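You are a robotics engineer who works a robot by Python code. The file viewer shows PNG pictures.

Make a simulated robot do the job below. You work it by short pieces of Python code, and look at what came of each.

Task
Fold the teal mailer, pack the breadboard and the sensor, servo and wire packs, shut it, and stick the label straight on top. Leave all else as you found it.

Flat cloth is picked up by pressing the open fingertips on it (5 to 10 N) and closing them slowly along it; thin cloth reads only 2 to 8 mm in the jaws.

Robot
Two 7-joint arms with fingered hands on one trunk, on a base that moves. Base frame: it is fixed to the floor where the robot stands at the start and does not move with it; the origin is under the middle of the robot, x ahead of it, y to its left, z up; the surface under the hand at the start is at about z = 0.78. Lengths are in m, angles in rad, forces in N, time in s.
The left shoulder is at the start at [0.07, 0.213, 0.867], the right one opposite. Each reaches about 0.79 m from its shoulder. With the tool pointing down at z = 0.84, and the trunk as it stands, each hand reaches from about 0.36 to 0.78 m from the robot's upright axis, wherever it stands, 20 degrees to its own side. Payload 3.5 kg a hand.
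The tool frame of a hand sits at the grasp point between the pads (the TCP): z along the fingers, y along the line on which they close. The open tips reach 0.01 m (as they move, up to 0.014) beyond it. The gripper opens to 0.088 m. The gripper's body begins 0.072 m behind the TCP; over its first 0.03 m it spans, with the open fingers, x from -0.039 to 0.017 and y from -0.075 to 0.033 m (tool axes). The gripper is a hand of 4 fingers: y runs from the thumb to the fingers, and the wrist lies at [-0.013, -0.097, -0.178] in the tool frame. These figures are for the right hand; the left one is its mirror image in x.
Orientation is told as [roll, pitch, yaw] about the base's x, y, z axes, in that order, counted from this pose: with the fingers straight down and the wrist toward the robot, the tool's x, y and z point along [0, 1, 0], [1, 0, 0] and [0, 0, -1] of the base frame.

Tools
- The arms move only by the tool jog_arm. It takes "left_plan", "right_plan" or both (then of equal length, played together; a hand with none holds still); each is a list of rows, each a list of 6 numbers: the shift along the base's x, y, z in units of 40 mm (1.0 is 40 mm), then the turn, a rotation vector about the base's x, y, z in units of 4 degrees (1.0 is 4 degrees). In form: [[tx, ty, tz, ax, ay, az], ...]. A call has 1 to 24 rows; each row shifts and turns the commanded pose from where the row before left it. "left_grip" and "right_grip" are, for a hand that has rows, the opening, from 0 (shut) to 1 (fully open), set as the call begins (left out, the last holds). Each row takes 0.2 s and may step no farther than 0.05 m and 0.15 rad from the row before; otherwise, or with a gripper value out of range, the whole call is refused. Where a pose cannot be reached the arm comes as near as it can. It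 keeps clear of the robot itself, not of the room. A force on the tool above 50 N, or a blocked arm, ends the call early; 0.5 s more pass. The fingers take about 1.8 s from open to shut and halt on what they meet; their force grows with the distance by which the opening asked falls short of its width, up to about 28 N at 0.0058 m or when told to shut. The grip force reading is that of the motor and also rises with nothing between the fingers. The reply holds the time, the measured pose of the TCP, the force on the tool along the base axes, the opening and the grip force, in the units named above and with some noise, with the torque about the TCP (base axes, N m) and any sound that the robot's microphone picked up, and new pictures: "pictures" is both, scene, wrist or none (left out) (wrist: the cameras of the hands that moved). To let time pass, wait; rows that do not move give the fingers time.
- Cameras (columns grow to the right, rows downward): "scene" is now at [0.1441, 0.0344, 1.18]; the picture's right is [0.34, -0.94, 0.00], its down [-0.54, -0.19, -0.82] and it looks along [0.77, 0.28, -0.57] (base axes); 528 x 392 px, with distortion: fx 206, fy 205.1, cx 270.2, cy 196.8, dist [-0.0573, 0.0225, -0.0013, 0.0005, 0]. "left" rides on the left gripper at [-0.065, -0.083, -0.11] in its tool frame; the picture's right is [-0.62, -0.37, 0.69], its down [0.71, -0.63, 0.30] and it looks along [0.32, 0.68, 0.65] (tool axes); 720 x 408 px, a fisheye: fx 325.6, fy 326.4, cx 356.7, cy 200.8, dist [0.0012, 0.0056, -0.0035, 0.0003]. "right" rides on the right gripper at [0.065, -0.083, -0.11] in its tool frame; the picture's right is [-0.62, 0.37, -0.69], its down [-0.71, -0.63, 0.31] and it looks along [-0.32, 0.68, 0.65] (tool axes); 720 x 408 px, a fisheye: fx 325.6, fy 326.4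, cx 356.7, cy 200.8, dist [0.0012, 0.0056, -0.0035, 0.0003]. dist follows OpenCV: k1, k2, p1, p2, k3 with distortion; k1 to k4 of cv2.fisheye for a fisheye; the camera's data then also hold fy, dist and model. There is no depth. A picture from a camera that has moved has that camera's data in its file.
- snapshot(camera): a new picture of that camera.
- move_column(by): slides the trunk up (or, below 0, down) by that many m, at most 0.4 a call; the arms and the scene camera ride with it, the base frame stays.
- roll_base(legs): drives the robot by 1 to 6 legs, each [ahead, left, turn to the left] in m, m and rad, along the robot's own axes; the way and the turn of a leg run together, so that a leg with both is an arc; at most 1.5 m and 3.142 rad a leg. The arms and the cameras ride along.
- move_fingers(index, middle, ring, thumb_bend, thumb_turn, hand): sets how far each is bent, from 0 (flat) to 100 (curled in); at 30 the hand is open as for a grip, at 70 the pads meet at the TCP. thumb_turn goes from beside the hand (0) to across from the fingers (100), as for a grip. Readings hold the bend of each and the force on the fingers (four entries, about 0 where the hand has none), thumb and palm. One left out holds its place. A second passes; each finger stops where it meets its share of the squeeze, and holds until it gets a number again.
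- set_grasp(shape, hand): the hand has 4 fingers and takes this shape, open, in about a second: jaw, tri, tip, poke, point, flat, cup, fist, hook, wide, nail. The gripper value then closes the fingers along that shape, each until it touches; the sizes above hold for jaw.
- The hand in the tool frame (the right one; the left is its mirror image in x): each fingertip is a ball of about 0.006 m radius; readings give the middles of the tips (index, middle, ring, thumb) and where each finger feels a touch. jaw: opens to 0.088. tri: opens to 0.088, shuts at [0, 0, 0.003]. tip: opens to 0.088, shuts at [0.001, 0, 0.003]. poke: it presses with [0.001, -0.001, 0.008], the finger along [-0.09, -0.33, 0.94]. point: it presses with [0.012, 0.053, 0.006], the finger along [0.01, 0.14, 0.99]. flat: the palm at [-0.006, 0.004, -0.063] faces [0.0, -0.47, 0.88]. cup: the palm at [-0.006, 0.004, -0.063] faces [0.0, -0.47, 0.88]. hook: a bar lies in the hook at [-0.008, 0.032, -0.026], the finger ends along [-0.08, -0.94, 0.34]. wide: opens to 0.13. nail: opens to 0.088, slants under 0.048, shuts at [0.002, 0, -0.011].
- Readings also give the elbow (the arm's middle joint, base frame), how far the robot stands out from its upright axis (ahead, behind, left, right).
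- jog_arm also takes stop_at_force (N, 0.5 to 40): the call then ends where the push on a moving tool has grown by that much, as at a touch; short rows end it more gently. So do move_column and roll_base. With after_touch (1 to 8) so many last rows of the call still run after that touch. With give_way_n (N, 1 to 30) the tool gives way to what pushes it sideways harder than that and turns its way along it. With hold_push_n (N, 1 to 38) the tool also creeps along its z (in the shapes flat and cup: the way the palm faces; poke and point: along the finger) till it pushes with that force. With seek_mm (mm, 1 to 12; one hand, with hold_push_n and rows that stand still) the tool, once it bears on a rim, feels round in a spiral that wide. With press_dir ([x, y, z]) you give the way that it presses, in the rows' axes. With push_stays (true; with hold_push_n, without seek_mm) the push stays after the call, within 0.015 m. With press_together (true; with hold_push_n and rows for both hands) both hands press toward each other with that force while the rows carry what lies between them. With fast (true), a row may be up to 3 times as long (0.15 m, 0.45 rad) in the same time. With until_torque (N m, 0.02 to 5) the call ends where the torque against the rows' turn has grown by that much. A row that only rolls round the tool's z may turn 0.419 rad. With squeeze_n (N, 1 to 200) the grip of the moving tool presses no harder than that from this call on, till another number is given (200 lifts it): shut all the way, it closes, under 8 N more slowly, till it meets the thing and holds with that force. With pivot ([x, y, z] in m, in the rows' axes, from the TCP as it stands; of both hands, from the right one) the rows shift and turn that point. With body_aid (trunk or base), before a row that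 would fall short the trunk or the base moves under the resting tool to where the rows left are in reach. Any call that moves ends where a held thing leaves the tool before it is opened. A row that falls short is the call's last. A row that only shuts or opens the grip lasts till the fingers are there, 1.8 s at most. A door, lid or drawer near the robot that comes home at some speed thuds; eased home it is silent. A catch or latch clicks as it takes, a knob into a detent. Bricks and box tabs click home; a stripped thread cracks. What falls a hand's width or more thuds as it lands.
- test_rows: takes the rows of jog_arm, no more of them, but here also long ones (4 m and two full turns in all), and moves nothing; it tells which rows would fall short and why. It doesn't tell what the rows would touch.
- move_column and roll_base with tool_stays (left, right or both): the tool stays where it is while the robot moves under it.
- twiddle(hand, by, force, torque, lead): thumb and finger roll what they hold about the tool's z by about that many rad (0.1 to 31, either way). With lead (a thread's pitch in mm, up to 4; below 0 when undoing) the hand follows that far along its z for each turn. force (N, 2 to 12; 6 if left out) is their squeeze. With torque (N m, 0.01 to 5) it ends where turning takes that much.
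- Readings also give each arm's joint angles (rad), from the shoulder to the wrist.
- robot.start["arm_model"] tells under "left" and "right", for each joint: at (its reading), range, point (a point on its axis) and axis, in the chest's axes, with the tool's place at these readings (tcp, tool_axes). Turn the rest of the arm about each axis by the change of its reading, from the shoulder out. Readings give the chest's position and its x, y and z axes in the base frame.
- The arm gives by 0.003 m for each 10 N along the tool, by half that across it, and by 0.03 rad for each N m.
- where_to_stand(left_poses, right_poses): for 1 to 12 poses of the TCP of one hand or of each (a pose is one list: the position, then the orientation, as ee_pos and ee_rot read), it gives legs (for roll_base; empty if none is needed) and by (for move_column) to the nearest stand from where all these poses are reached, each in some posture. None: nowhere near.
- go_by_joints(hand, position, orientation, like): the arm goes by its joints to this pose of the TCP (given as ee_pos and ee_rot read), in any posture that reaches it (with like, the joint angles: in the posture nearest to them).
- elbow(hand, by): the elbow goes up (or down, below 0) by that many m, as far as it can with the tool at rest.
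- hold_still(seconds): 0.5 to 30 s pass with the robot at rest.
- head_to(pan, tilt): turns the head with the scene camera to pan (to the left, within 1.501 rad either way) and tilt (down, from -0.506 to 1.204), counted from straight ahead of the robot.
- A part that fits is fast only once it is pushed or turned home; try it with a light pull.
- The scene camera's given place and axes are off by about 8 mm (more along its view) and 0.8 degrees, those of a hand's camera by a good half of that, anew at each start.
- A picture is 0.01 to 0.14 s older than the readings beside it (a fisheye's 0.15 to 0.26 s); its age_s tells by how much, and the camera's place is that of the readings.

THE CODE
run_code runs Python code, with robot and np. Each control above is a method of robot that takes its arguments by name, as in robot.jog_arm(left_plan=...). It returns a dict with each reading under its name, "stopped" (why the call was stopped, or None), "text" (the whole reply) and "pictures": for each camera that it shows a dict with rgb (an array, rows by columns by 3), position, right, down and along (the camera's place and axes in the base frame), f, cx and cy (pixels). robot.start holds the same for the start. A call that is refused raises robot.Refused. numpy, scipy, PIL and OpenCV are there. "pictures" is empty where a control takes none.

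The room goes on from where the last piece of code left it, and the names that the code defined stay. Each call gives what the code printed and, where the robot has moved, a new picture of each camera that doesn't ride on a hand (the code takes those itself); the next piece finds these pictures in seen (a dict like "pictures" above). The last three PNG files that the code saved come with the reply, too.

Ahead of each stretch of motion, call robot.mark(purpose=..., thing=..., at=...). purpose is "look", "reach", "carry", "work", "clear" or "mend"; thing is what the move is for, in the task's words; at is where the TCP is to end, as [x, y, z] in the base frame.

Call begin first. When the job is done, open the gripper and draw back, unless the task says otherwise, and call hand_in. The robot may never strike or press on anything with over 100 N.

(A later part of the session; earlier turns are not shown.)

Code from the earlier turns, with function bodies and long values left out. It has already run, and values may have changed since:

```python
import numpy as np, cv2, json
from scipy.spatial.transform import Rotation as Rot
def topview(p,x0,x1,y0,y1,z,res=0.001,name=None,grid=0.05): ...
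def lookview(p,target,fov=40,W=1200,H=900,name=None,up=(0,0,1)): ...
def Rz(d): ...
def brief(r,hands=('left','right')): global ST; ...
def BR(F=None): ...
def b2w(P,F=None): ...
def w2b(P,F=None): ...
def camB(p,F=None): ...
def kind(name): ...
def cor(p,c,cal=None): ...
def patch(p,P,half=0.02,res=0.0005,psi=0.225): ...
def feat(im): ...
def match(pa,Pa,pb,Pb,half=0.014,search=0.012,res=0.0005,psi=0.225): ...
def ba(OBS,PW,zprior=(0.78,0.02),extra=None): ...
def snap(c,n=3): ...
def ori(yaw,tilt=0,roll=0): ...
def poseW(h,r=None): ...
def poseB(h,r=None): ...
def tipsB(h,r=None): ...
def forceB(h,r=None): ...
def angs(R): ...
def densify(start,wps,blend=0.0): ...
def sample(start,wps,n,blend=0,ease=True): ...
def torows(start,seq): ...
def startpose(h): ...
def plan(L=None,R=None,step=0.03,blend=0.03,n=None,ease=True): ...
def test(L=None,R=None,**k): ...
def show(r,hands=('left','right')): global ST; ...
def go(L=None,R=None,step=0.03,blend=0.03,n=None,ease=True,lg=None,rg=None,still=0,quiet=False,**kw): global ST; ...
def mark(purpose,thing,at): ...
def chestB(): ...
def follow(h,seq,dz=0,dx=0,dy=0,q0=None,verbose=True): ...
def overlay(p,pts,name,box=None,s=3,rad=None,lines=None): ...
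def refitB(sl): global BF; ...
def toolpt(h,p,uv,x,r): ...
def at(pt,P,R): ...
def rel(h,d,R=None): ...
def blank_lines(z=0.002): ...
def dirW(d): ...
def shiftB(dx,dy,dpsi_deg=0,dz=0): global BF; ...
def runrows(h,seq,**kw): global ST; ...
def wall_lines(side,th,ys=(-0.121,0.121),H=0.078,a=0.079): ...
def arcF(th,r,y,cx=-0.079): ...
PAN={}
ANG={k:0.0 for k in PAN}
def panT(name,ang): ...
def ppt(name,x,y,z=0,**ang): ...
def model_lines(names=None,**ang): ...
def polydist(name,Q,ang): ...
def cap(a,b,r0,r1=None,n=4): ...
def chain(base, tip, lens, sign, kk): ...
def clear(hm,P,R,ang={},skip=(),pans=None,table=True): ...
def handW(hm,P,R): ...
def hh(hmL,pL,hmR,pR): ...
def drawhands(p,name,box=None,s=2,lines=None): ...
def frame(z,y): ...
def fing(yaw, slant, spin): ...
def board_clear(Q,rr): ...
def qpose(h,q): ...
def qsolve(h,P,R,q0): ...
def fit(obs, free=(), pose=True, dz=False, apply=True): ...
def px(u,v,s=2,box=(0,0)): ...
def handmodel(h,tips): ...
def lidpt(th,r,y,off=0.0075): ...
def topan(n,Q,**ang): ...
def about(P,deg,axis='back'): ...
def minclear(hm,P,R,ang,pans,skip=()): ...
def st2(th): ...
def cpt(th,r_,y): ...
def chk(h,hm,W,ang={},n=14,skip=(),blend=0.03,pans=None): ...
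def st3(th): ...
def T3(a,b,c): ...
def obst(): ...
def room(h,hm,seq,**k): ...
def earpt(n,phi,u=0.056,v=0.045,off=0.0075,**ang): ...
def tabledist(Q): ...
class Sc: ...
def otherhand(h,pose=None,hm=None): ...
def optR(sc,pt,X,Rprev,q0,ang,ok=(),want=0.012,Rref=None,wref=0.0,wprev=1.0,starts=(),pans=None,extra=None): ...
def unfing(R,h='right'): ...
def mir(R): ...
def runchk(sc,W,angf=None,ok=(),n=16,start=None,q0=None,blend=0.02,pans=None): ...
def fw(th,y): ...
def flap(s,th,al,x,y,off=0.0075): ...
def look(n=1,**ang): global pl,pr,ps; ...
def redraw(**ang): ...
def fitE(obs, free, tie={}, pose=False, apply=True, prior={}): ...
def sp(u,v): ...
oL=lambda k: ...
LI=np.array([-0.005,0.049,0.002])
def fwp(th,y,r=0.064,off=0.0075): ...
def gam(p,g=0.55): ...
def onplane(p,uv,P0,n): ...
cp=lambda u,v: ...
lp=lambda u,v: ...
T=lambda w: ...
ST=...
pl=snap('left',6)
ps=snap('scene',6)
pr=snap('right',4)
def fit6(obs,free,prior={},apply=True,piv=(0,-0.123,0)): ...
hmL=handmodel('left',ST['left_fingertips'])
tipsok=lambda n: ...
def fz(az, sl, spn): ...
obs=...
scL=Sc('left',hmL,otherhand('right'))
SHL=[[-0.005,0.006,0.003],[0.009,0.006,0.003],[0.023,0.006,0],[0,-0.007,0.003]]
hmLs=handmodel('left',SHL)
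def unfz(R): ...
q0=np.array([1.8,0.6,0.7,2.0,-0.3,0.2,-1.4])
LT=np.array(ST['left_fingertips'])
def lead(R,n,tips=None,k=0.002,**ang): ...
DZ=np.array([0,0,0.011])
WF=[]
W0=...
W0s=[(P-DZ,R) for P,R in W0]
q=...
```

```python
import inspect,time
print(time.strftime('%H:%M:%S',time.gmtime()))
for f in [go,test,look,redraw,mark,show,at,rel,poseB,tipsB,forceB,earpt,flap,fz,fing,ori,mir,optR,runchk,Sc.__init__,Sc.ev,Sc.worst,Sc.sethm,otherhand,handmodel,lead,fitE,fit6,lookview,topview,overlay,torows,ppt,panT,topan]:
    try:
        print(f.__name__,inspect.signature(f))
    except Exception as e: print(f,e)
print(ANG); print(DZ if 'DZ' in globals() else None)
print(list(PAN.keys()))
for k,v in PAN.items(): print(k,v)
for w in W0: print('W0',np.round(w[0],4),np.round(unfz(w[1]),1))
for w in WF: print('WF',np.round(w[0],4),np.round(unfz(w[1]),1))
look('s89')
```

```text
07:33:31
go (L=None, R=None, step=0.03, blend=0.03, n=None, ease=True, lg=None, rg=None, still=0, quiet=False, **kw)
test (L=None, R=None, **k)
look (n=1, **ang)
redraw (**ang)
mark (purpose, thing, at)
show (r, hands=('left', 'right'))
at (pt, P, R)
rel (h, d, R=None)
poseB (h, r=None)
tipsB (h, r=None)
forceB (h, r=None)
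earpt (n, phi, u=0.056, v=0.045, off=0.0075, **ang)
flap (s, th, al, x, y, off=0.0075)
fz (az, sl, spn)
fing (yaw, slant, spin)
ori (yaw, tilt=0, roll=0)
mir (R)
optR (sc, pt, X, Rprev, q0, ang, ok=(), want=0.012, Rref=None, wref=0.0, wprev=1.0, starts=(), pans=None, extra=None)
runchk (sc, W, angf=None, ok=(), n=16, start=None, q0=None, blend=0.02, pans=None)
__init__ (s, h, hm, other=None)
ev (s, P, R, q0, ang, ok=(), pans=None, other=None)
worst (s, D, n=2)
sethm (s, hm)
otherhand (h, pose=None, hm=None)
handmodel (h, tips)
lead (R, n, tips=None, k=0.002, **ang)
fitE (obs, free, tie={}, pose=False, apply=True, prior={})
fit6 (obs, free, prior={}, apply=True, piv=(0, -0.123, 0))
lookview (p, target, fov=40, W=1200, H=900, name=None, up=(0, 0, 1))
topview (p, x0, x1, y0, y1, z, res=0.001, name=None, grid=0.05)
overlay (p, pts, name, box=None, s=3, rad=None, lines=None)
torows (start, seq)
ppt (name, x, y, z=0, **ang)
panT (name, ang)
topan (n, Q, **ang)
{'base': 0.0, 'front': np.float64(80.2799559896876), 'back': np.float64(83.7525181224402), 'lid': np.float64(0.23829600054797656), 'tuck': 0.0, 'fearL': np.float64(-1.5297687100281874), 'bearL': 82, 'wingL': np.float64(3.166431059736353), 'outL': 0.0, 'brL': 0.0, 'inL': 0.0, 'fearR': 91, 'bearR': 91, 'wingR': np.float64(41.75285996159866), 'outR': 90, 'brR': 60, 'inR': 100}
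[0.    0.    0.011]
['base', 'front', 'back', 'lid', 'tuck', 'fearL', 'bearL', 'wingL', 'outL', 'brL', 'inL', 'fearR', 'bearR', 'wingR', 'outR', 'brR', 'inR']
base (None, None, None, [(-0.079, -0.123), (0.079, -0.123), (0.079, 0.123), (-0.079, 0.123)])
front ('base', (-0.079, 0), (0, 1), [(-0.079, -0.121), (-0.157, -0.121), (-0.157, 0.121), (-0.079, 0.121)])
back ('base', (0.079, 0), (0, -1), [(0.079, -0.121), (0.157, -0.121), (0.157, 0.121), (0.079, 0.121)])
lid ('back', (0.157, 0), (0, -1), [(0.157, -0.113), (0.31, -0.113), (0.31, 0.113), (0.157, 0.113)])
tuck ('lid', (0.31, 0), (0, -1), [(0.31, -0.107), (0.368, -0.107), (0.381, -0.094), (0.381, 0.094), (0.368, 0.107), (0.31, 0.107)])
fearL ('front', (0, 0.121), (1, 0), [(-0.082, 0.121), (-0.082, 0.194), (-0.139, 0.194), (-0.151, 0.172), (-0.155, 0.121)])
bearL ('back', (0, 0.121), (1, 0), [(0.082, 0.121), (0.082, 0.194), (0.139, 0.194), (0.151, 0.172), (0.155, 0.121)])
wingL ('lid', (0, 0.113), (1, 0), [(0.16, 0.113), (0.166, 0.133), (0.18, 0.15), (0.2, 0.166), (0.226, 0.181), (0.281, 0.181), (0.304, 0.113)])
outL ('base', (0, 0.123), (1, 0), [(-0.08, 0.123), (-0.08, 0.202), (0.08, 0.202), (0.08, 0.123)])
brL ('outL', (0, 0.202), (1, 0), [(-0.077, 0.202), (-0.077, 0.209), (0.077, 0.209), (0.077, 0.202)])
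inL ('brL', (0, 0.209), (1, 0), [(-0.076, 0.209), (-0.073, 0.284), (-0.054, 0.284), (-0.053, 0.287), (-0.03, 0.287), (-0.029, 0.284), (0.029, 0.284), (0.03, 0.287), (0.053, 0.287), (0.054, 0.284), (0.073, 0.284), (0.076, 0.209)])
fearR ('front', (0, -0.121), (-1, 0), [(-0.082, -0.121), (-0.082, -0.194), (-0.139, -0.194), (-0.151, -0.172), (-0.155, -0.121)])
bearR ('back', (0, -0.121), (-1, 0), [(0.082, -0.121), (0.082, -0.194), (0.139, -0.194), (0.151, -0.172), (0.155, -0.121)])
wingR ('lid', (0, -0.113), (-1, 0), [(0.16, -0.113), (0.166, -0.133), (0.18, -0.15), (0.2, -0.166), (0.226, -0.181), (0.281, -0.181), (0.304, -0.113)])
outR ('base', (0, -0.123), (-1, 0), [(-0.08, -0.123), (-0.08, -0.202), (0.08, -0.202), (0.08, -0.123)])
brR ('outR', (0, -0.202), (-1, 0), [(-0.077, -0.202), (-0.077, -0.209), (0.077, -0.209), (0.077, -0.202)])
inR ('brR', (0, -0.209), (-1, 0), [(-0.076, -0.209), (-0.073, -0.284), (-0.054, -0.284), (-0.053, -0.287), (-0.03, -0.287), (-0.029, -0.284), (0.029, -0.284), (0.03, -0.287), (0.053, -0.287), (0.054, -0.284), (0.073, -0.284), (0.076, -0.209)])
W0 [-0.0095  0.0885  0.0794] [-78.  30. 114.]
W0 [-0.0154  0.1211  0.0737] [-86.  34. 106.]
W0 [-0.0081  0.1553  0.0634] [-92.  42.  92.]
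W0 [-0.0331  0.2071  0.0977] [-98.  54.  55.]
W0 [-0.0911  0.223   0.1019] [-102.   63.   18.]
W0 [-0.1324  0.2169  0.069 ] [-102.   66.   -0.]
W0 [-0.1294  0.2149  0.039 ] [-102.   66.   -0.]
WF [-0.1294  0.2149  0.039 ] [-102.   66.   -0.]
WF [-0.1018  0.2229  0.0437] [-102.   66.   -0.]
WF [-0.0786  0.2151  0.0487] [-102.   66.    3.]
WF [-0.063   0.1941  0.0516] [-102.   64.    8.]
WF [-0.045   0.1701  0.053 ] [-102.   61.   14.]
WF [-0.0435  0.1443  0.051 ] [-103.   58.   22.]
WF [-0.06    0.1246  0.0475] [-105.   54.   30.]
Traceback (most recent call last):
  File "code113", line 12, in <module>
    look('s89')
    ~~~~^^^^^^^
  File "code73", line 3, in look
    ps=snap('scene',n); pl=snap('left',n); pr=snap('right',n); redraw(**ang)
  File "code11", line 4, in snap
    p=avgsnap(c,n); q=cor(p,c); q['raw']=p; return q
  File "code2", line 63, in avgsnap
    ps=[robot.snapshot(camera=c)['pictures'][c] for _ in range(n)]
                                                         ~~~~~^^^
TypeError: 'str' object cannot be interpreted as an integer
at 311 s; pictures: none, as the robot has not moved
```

```python
look(2,bearL=140)
print(poseB('left'),poseB('right'))
print(forceB('left'),forceB('right'))
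print(tipsB('left'));print(tipsB('right'))
```

```text
(array([0.0025, 0.0638, 0.078 ]), array([[-0.5517,  0.785 ,  0.2817],
       [ 0.2609,  0.4833, -0.8357],
       [-0.7922, -0.3876, -0.4714]])) (array([-0.0086, -0.1196,  0.0175]), array([[-0.9753,  0.203 ,  0.0875],
       [ 0.2188,  0.9432,  0.2499],
       [-0.0318,  0.2629, -0.9643]]))
[0.1267 0.8148 0.6   ] [-1.1747 -1.241  16.1   ]
[[ 0.0433  0.0825  0.0626]
 [ 0.0377  0.088   0.0502]
 [ 0.0282  0.0943  0.0401]
 [-0.0365  0.0388  0.0965]]
[[-0.0067 -0.0855  0.0236]
 [ 0.0081 -0.0881  0.0242]
 [ 0.0216 -0.0888  0.0276]
 [-0.0088 -0.1267  0.0138]]
at 311 s; pictures: a.png, b.png, c.png
```

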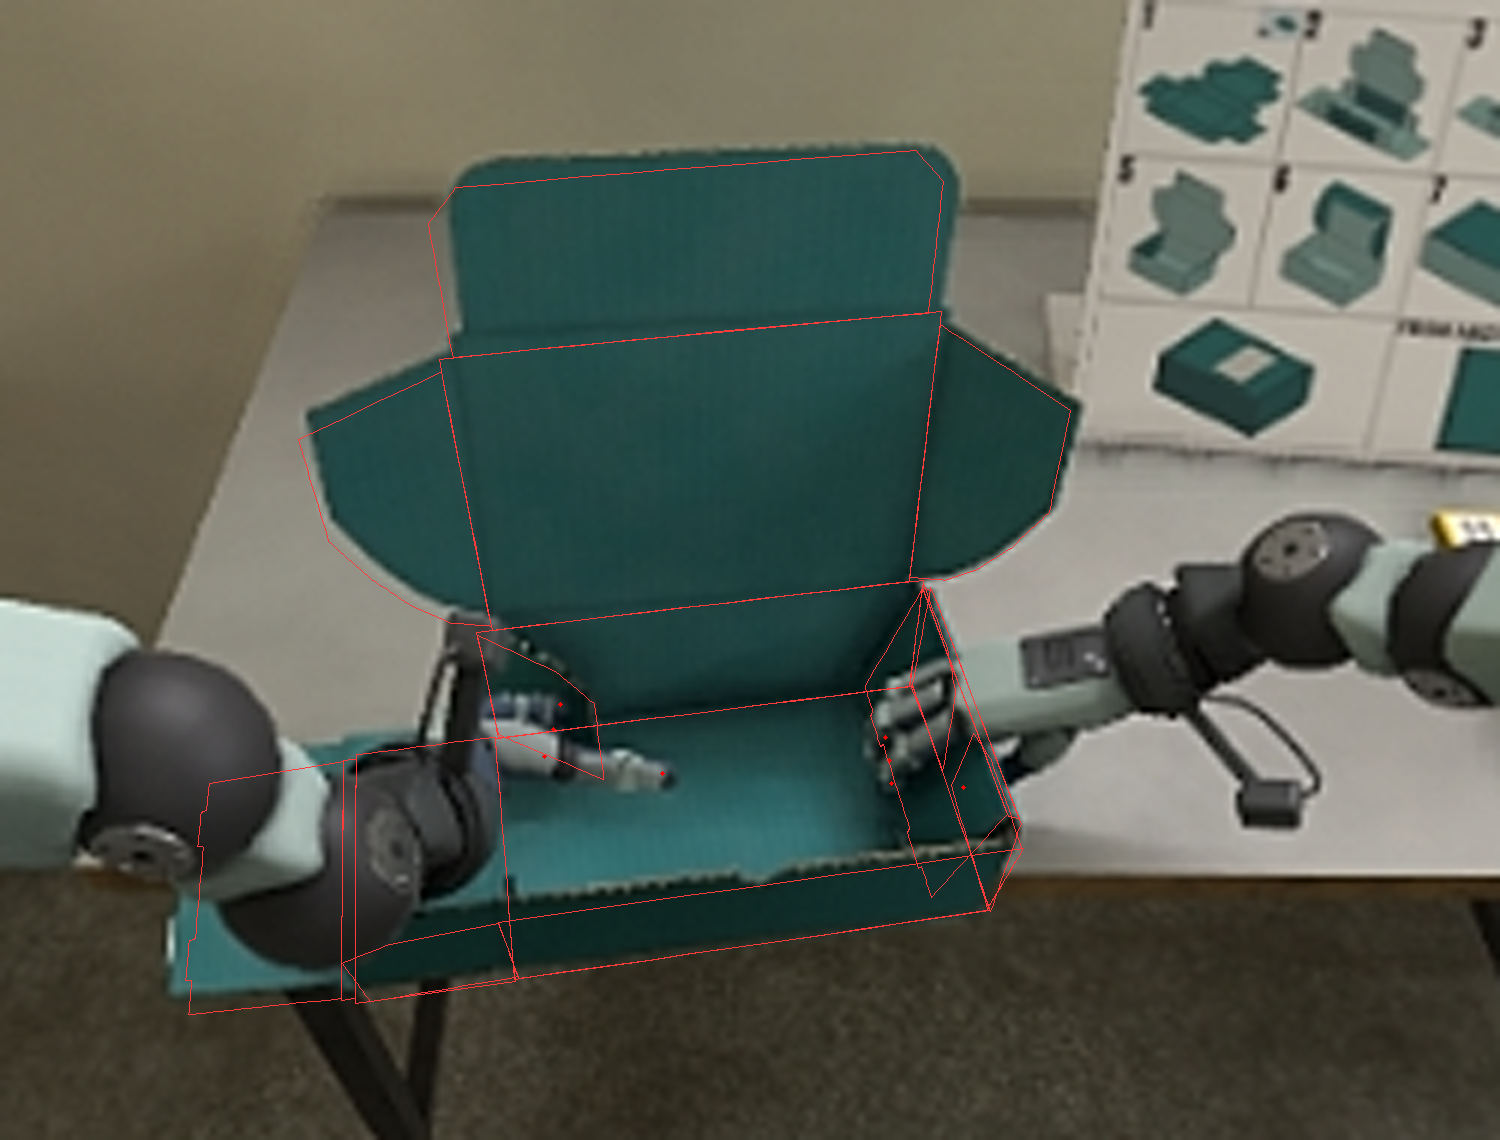

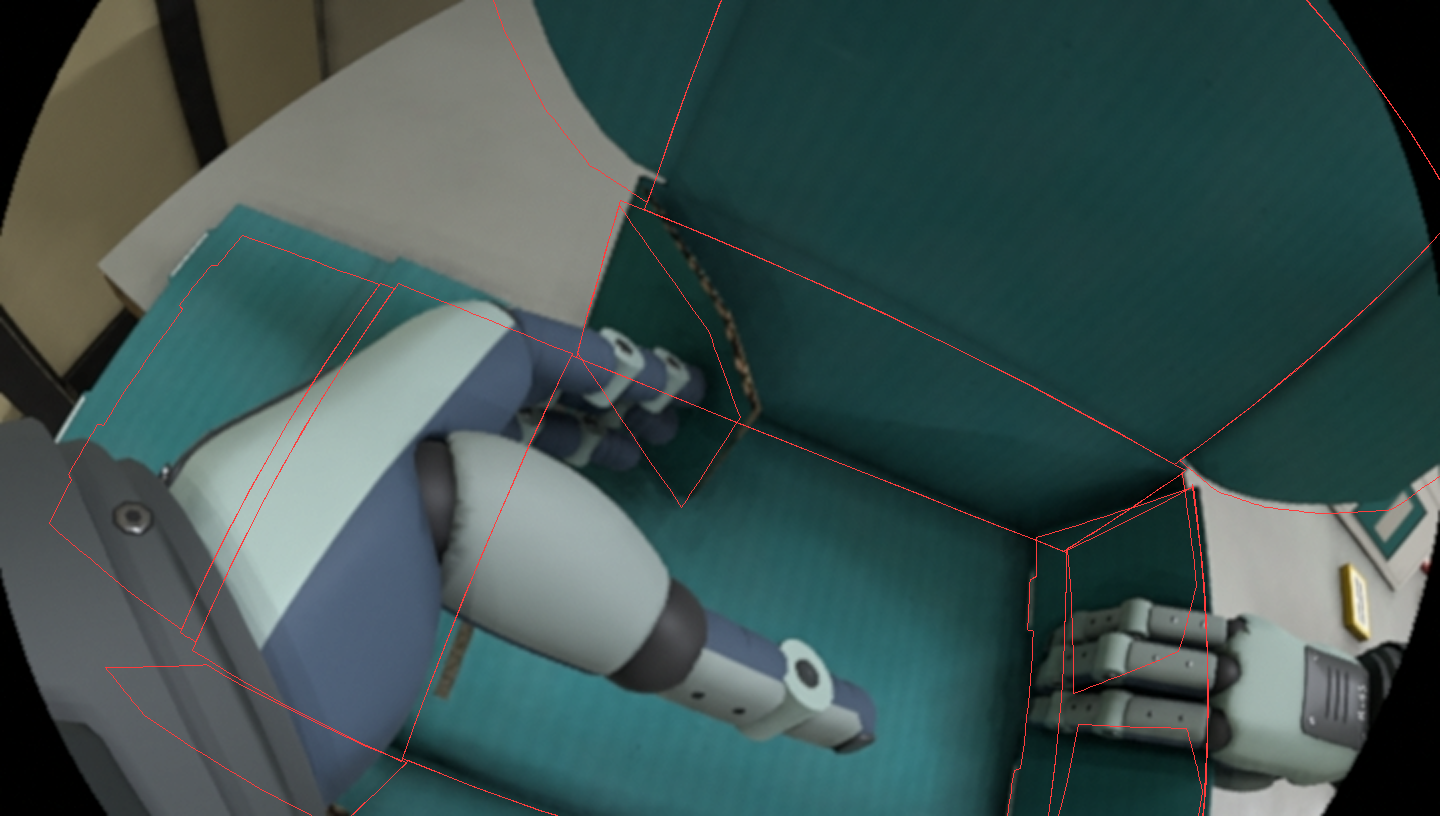

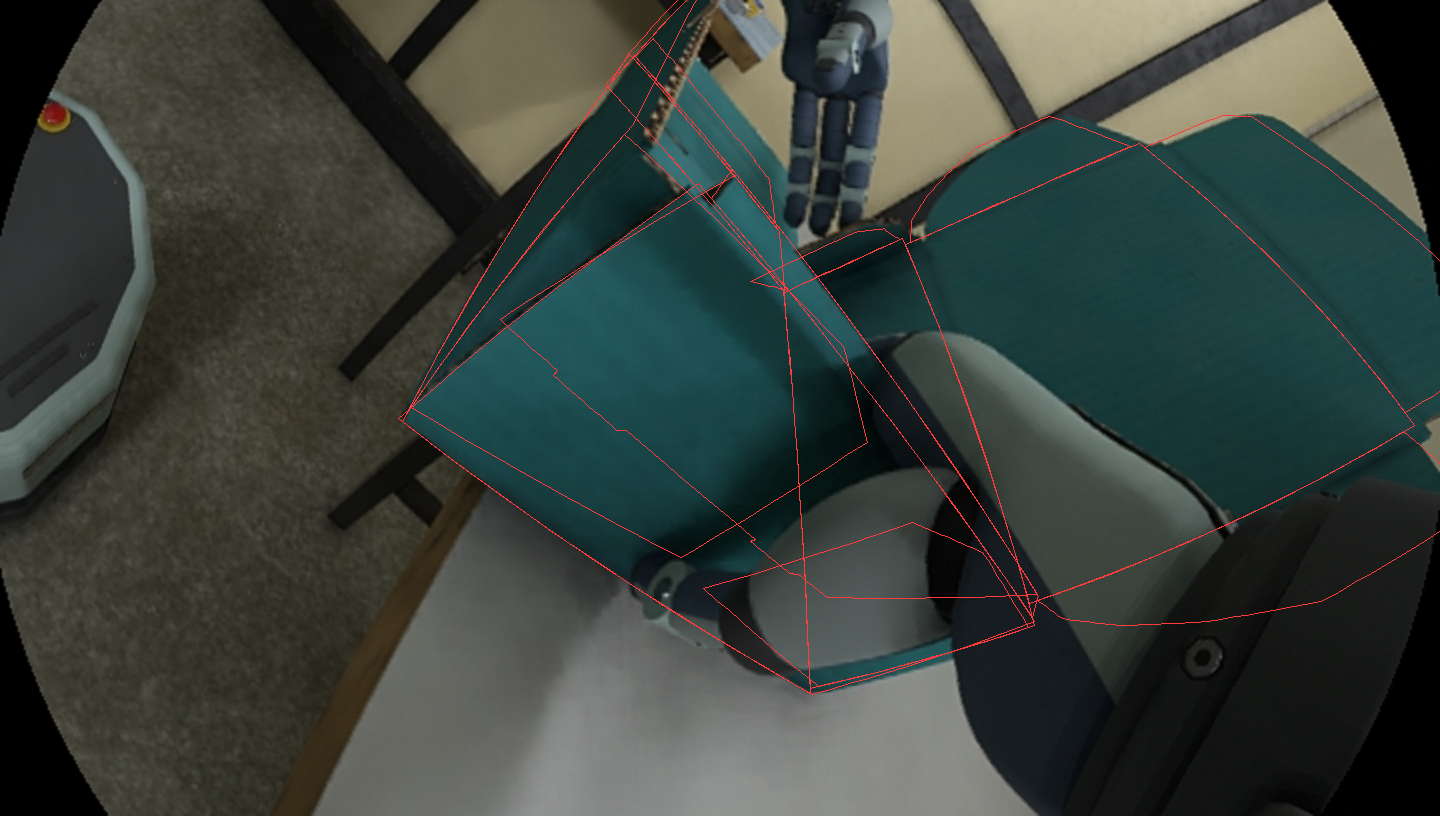

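```python
import linecache
WF=[]; q=np.array(ST['left_joint angles'])
for P,R in sample(startpose('left'),W0,14): q=scL.ev(P,R,q,{})[0]
for phi,o,off in ((-22,(-102,66,0),0.009),(10,(-102,66,0),0.009),(40,(-102,66,3),0.009),(70,(-102,66,8),0.009),(95,(-102,65,14),0.0085),(120,(-103,64,22),0.008),(143,(-105,62,30),0.0075)):
    R=fz(*o); X=earpt('fearL',phi,u=0.052,v=0.054,off=off); P,R=at(lead(R,'fearL',fearL=phi),X,R); WF.append((P+DZ,R))
    q,e,mg,D=scL.ev(P,R,q,dict(fearL=max(phi,0)),tipsok('fearL')); 
    print(phi,X.round(3),round(e,4),mg.min().round(2),mg.argmin()+1,scL.worst(D,3),[np.round(topan('fearL',P+R@np.array(t),fearL=max(phi,0))[1:]*1000).tolist() for t in LT[:3]],(P+R@LT[3]).round(3))
```

```text
-22 [-0.116  0.166  0.049] 0.0 0.46 4 [(11.9, 'fearL', 'ring'), (38.4, 'inL', 'thumbtip'), (43.6, 'front', 'ring')] [[173.0, -56.0], [167.0, -43.0], [166.0, -28.0]] [-0.12   0.259  0.007]
10 [-0.088  0.174  0.053] 0.0 0.57 4 [(-3.8, 'fearL', 'ring'), (14.3, 'inL', 'thumbtip'), (45.8, 'front', 'ringtip')] [[175.0, -38.0], [172.0, -24.0], [173.0, -9.0]] [-0.092  0.267  0.011]
40 [-0.062  0.167  0.058] 0.0 0.63 4 [(-2.3, 'fearL', 'ring'), (9.4, 'inL', 'thumbtip'), (40.9, 'front', 'midtip')] [[159.0, -35.0], [164.0, -21.0], [173.0, -9.0]] [-0.071  0.26   0.016]
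70 [-0.043  0.147  0.061] 0.0 0.65 4 [(0.1, 'fearL', 'ring'), (13.9, 'inL', 'thumbtip'), (27.7, 'front', 'idxtip')] [[148.0, -22.0], [160.0, -14.0], [174.0, -9.0]] [-0.06   0.24   0.021]
95 [-0.036  0.125  0.062] 0.0 0.67 4 [(3.3, 'fearL', 'mid'), (16.4, 'inL', 'thumbtip'), (17.4, 'brL', 'thumbtip')] [[161.0, -10.0], [176.0, -8.0], [191.0, -12.0]] [-0.047  0.216  0.023]
120 [-0.04   0.102  0.062] 0.0 0.63 4 [(4.5, 'fearL', 'idx'), (16.0, 'outL', 'thumbtip'), (18.6, 'brL', 'thumbtip')] [[172.0, -8.0], [185.0, -14.0], [196.0, -25.0]] [-0.052  0.19   0.023]
143 [-0.051  0.084  0.06 ] 0.0 0.54 4 [(5.4, 'fearL', 'idx'), (13.5, 'outL', 'thumbtip'), (30.6, 'brL', 'thumbtip')] [[173.0, -8.0], [181.0, -19.0], [186.0, -33.0]] [-0.073  0.17   0.02 ]
at 311 s; pictures: none, as the robot has not moved
```

```python
W0[-1]=WF[0]
mark('reach','teal mailer front-left ear',WF[0][0])
r=go(L=W0,step=0.03,blend=0.02)
look(2)
```

```text
t=317.6 stopped=None
  left [-0.1314  0.2139  0.0383] [-101.7   24.2    0.1] F [-0.6  0.2  0.1] w 0.0878 ff [0.0, 0.0, 0.0, 0.0, 0.0, 0.0] elb [-0.26  0.55  0.31]
  >> right_touch: [-, [-0.0101, 0.0295, 0.0036], [-0.026, 0.0234, -0.0594], [-0.0008, -0.0039, 0.0032]]
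  >> left joints allow a turn about the tool's z of: [1.571, -1.047]
at 318 s; pictures: scene, a.png, b.png, c.png
```

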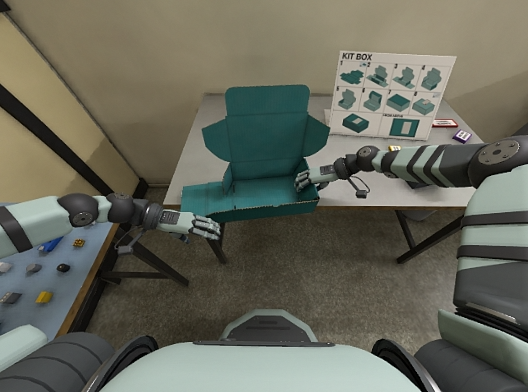

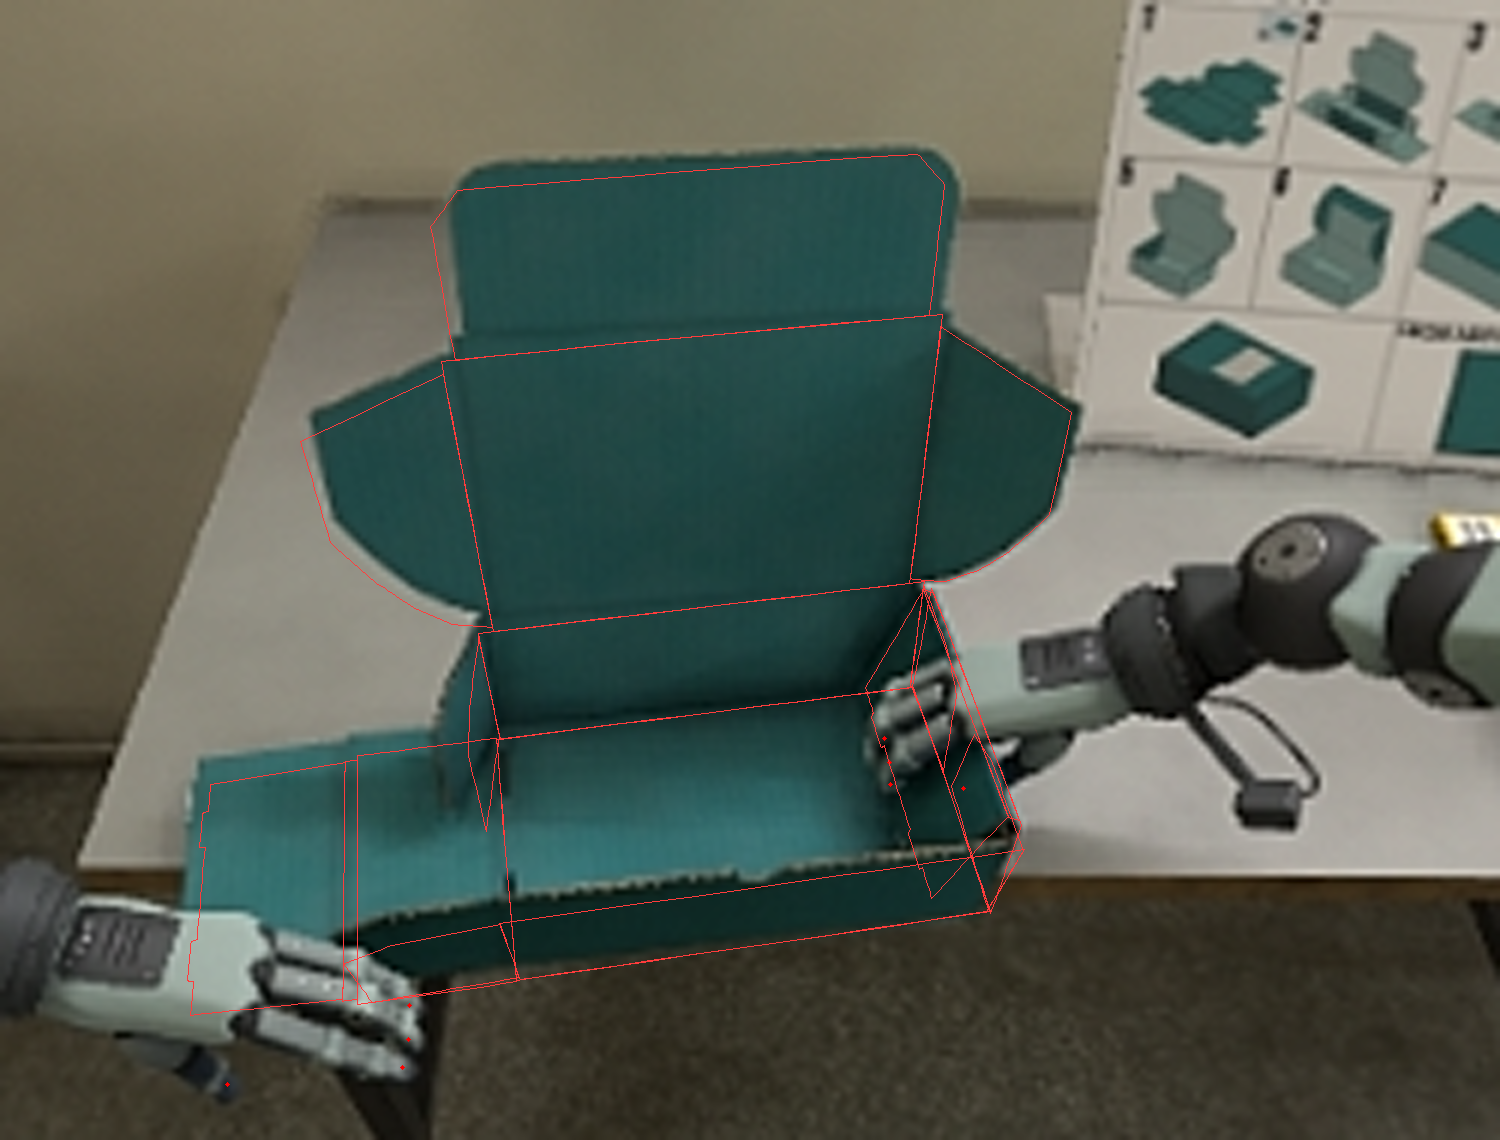

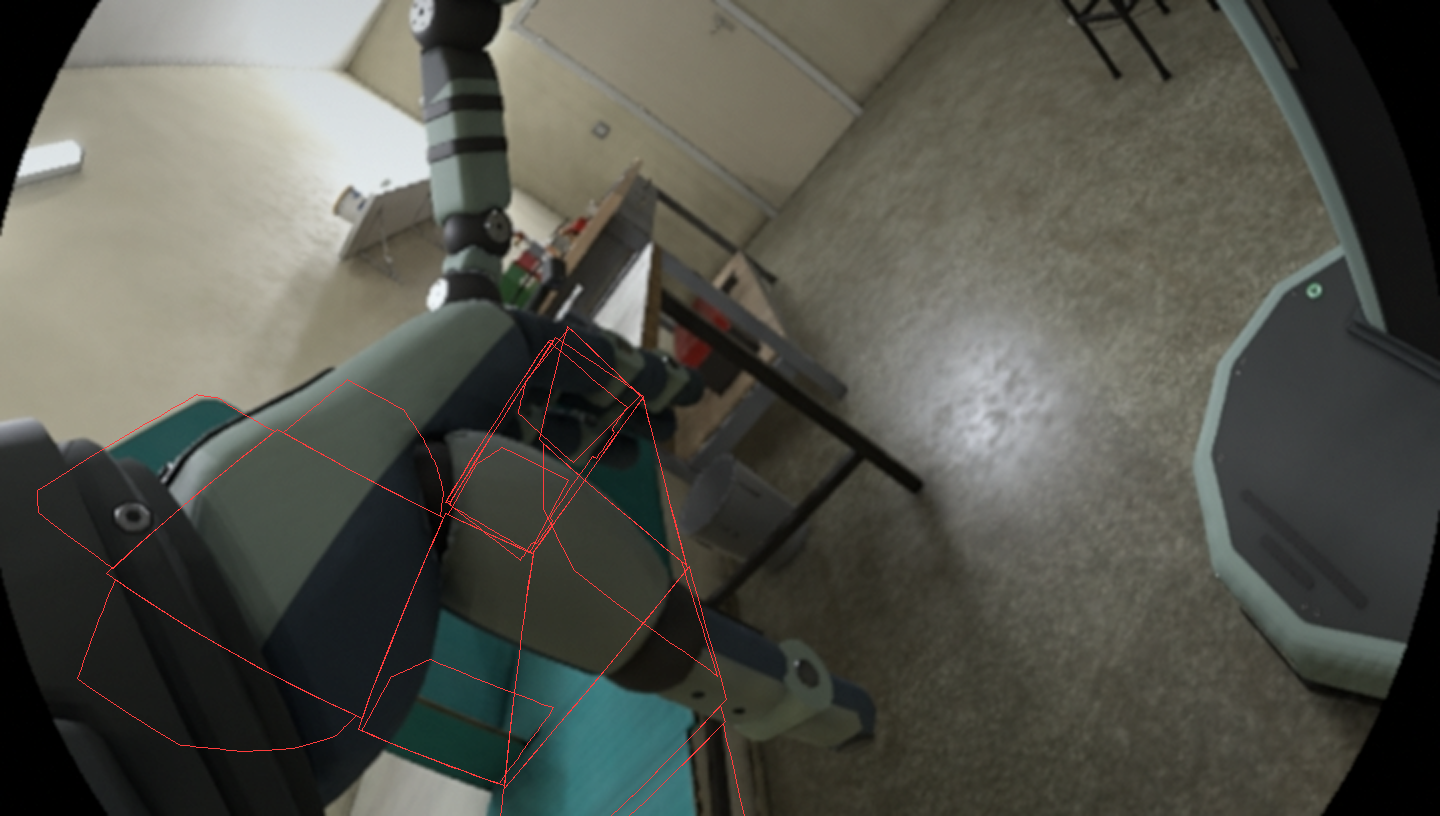

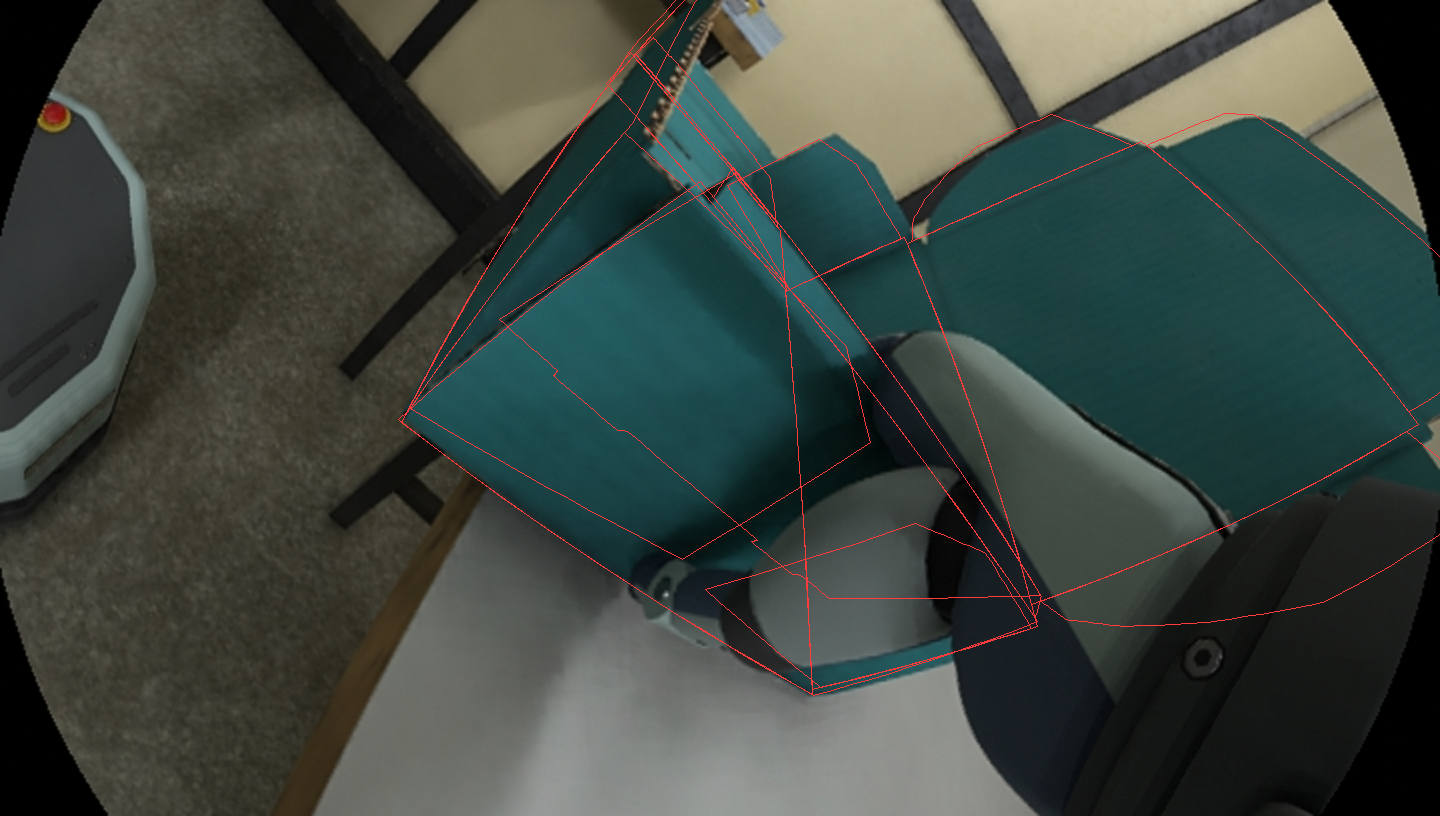

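```python
mark('work','teal mailer front-left ear',WF[-1][0])
r=go(L=WF[1:],step=0.02,blend=0.015)
look(1,fearL=143,bearL=68)
print(forceB('right'))
```

```text
t=320.1 stopped=None
  left [-0.0617  0.1252  0.0542] [-71.6  24.1 -14.8] F [0.3 0.3 0.3] w 0.0878 ff [0.1, 0.1, 0.2, 0.0, 0.1, 0.0] elb [-0.2   0.51  0.31]
  >> right_touch: [[0.0095, 0.0191, -0.0602], [-0.0093, 0.0287, 0.0043], -, [-0.0008, -0.0048, 0.0031]]
  >> left joints allow a turn about the tool's z of: [2.618, -5.061]
[ 0.7012 -3.2262 14.9   ]
at 320 s; pictures: scene, a.png, b.png, c.png
```

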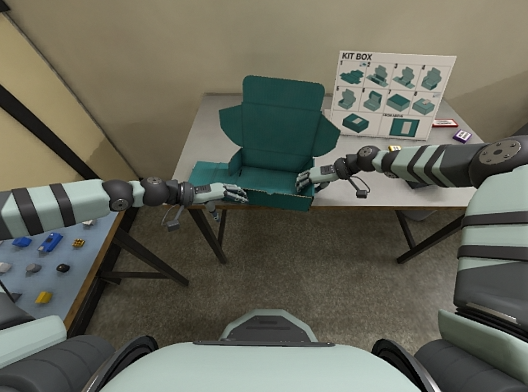

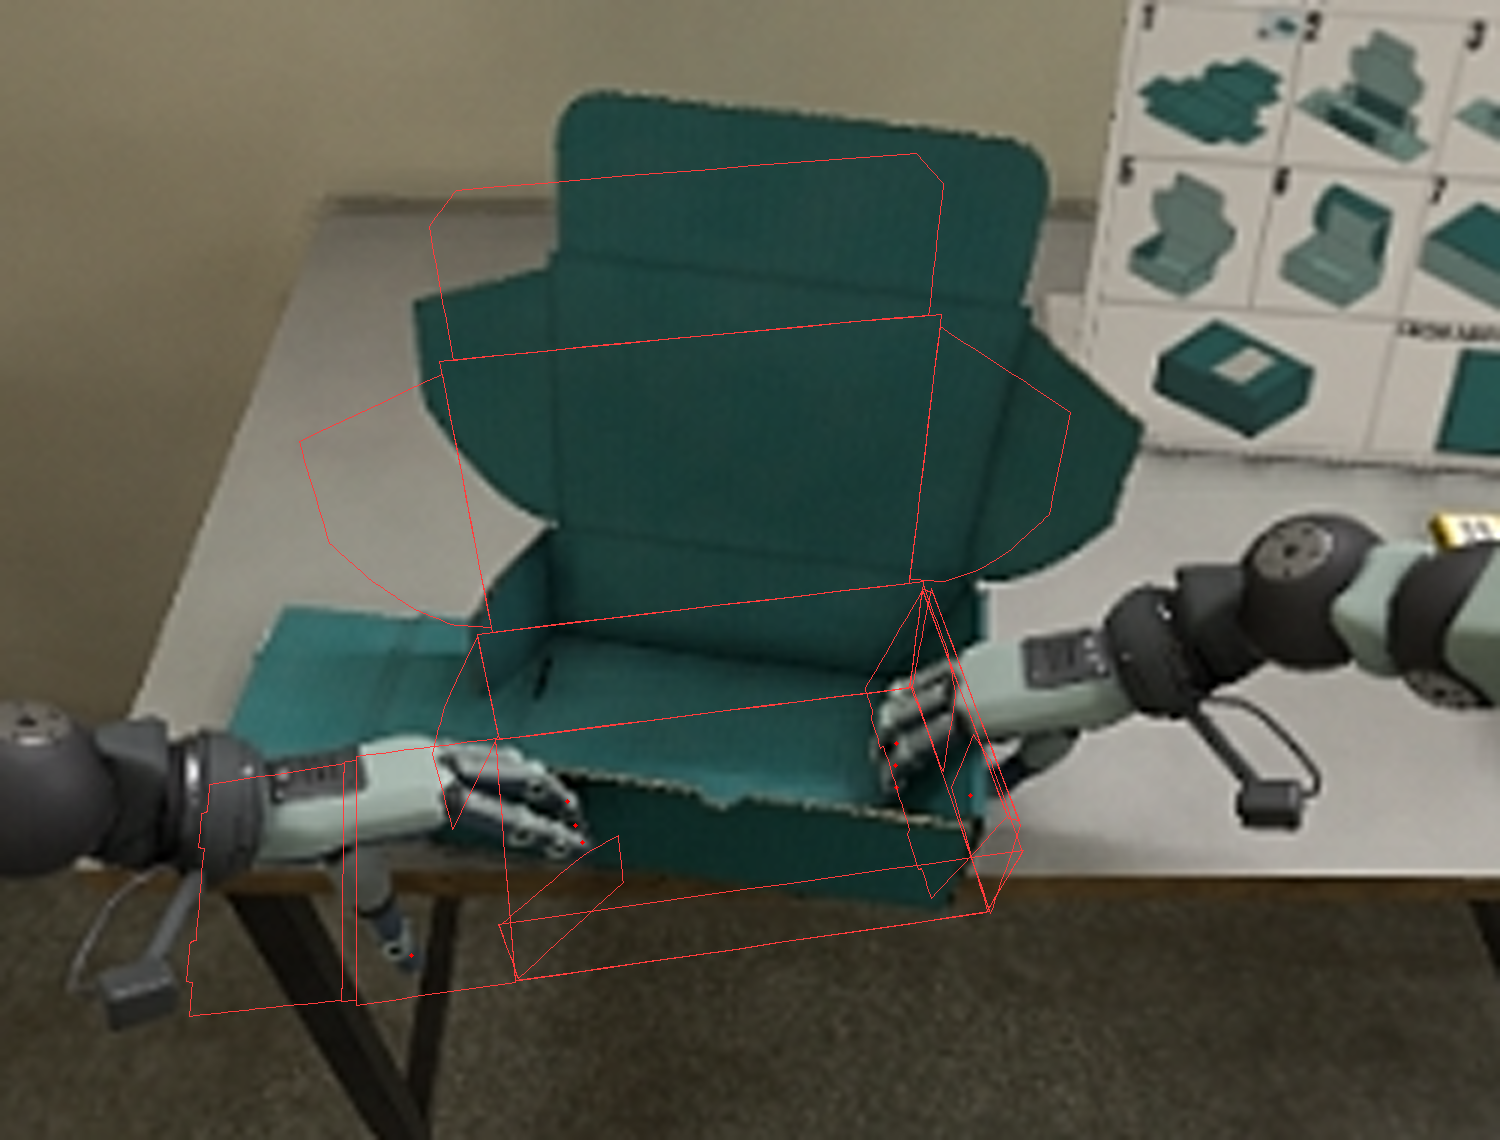

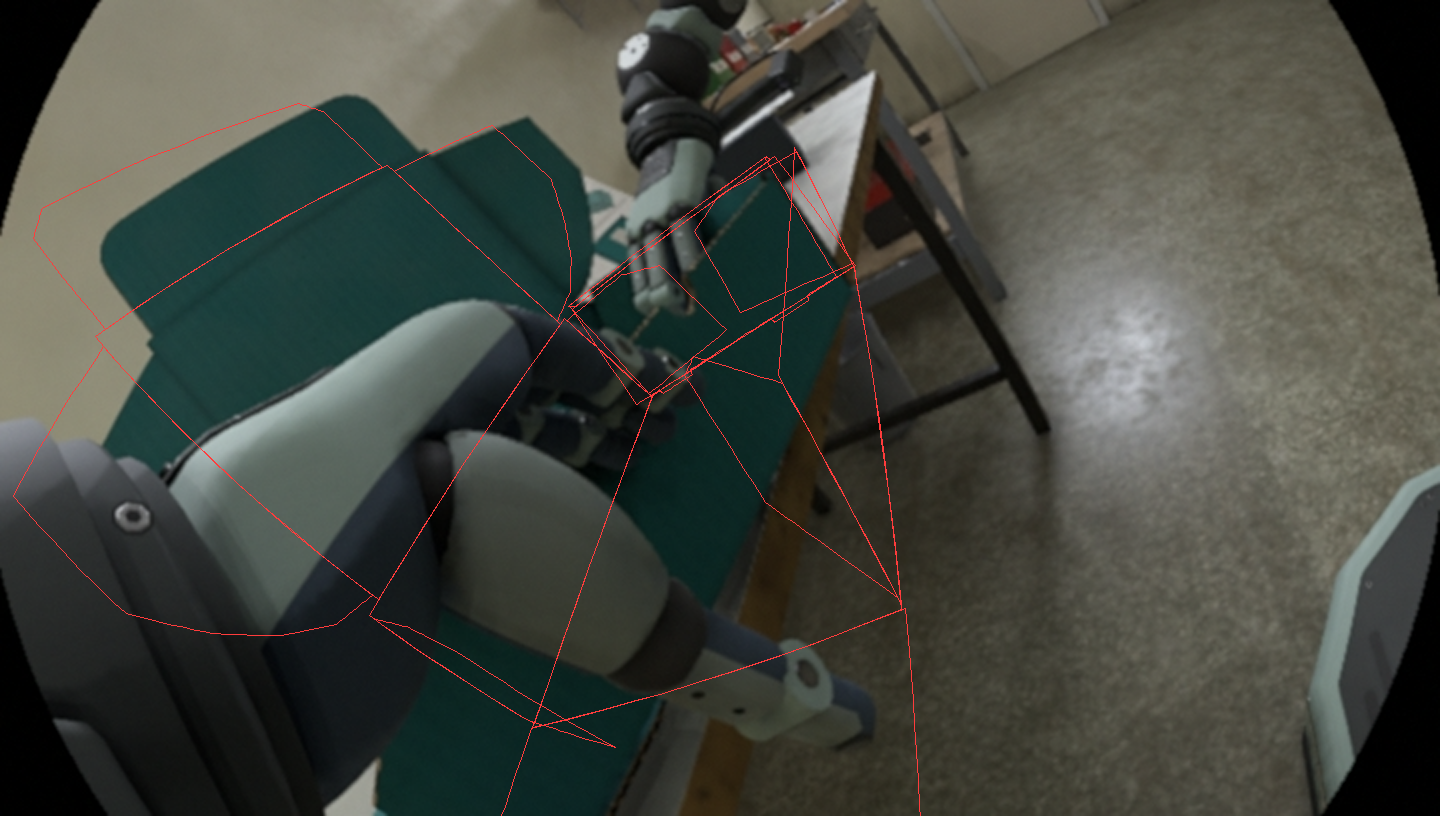

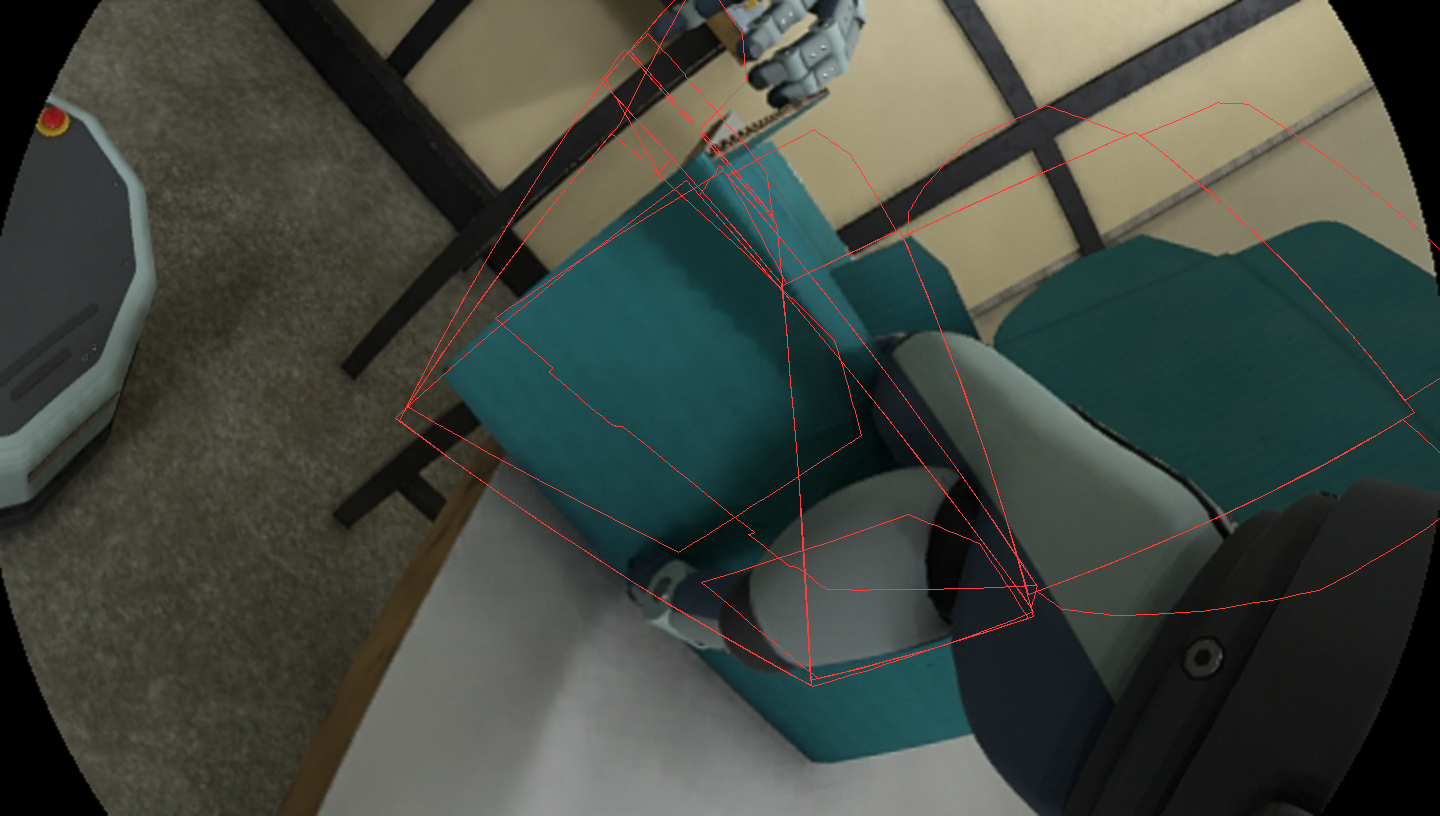

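```python
ps=snap('scene',3); pl=snap('left',2); pr=snap('right',2)
overlay(gam(ps,0.7),[],'a.png',box=(175,65,355,225),s=8)
overlay(gam(pl,0.55),[],'b.png',box=(150,30,480,408),s=3)
overlay(gam(pr,0.6),[],'c.png',box=(200,0,560,200),s=4)
```

```text
at 320 s; pictures: a.png, b.png, c.png
```

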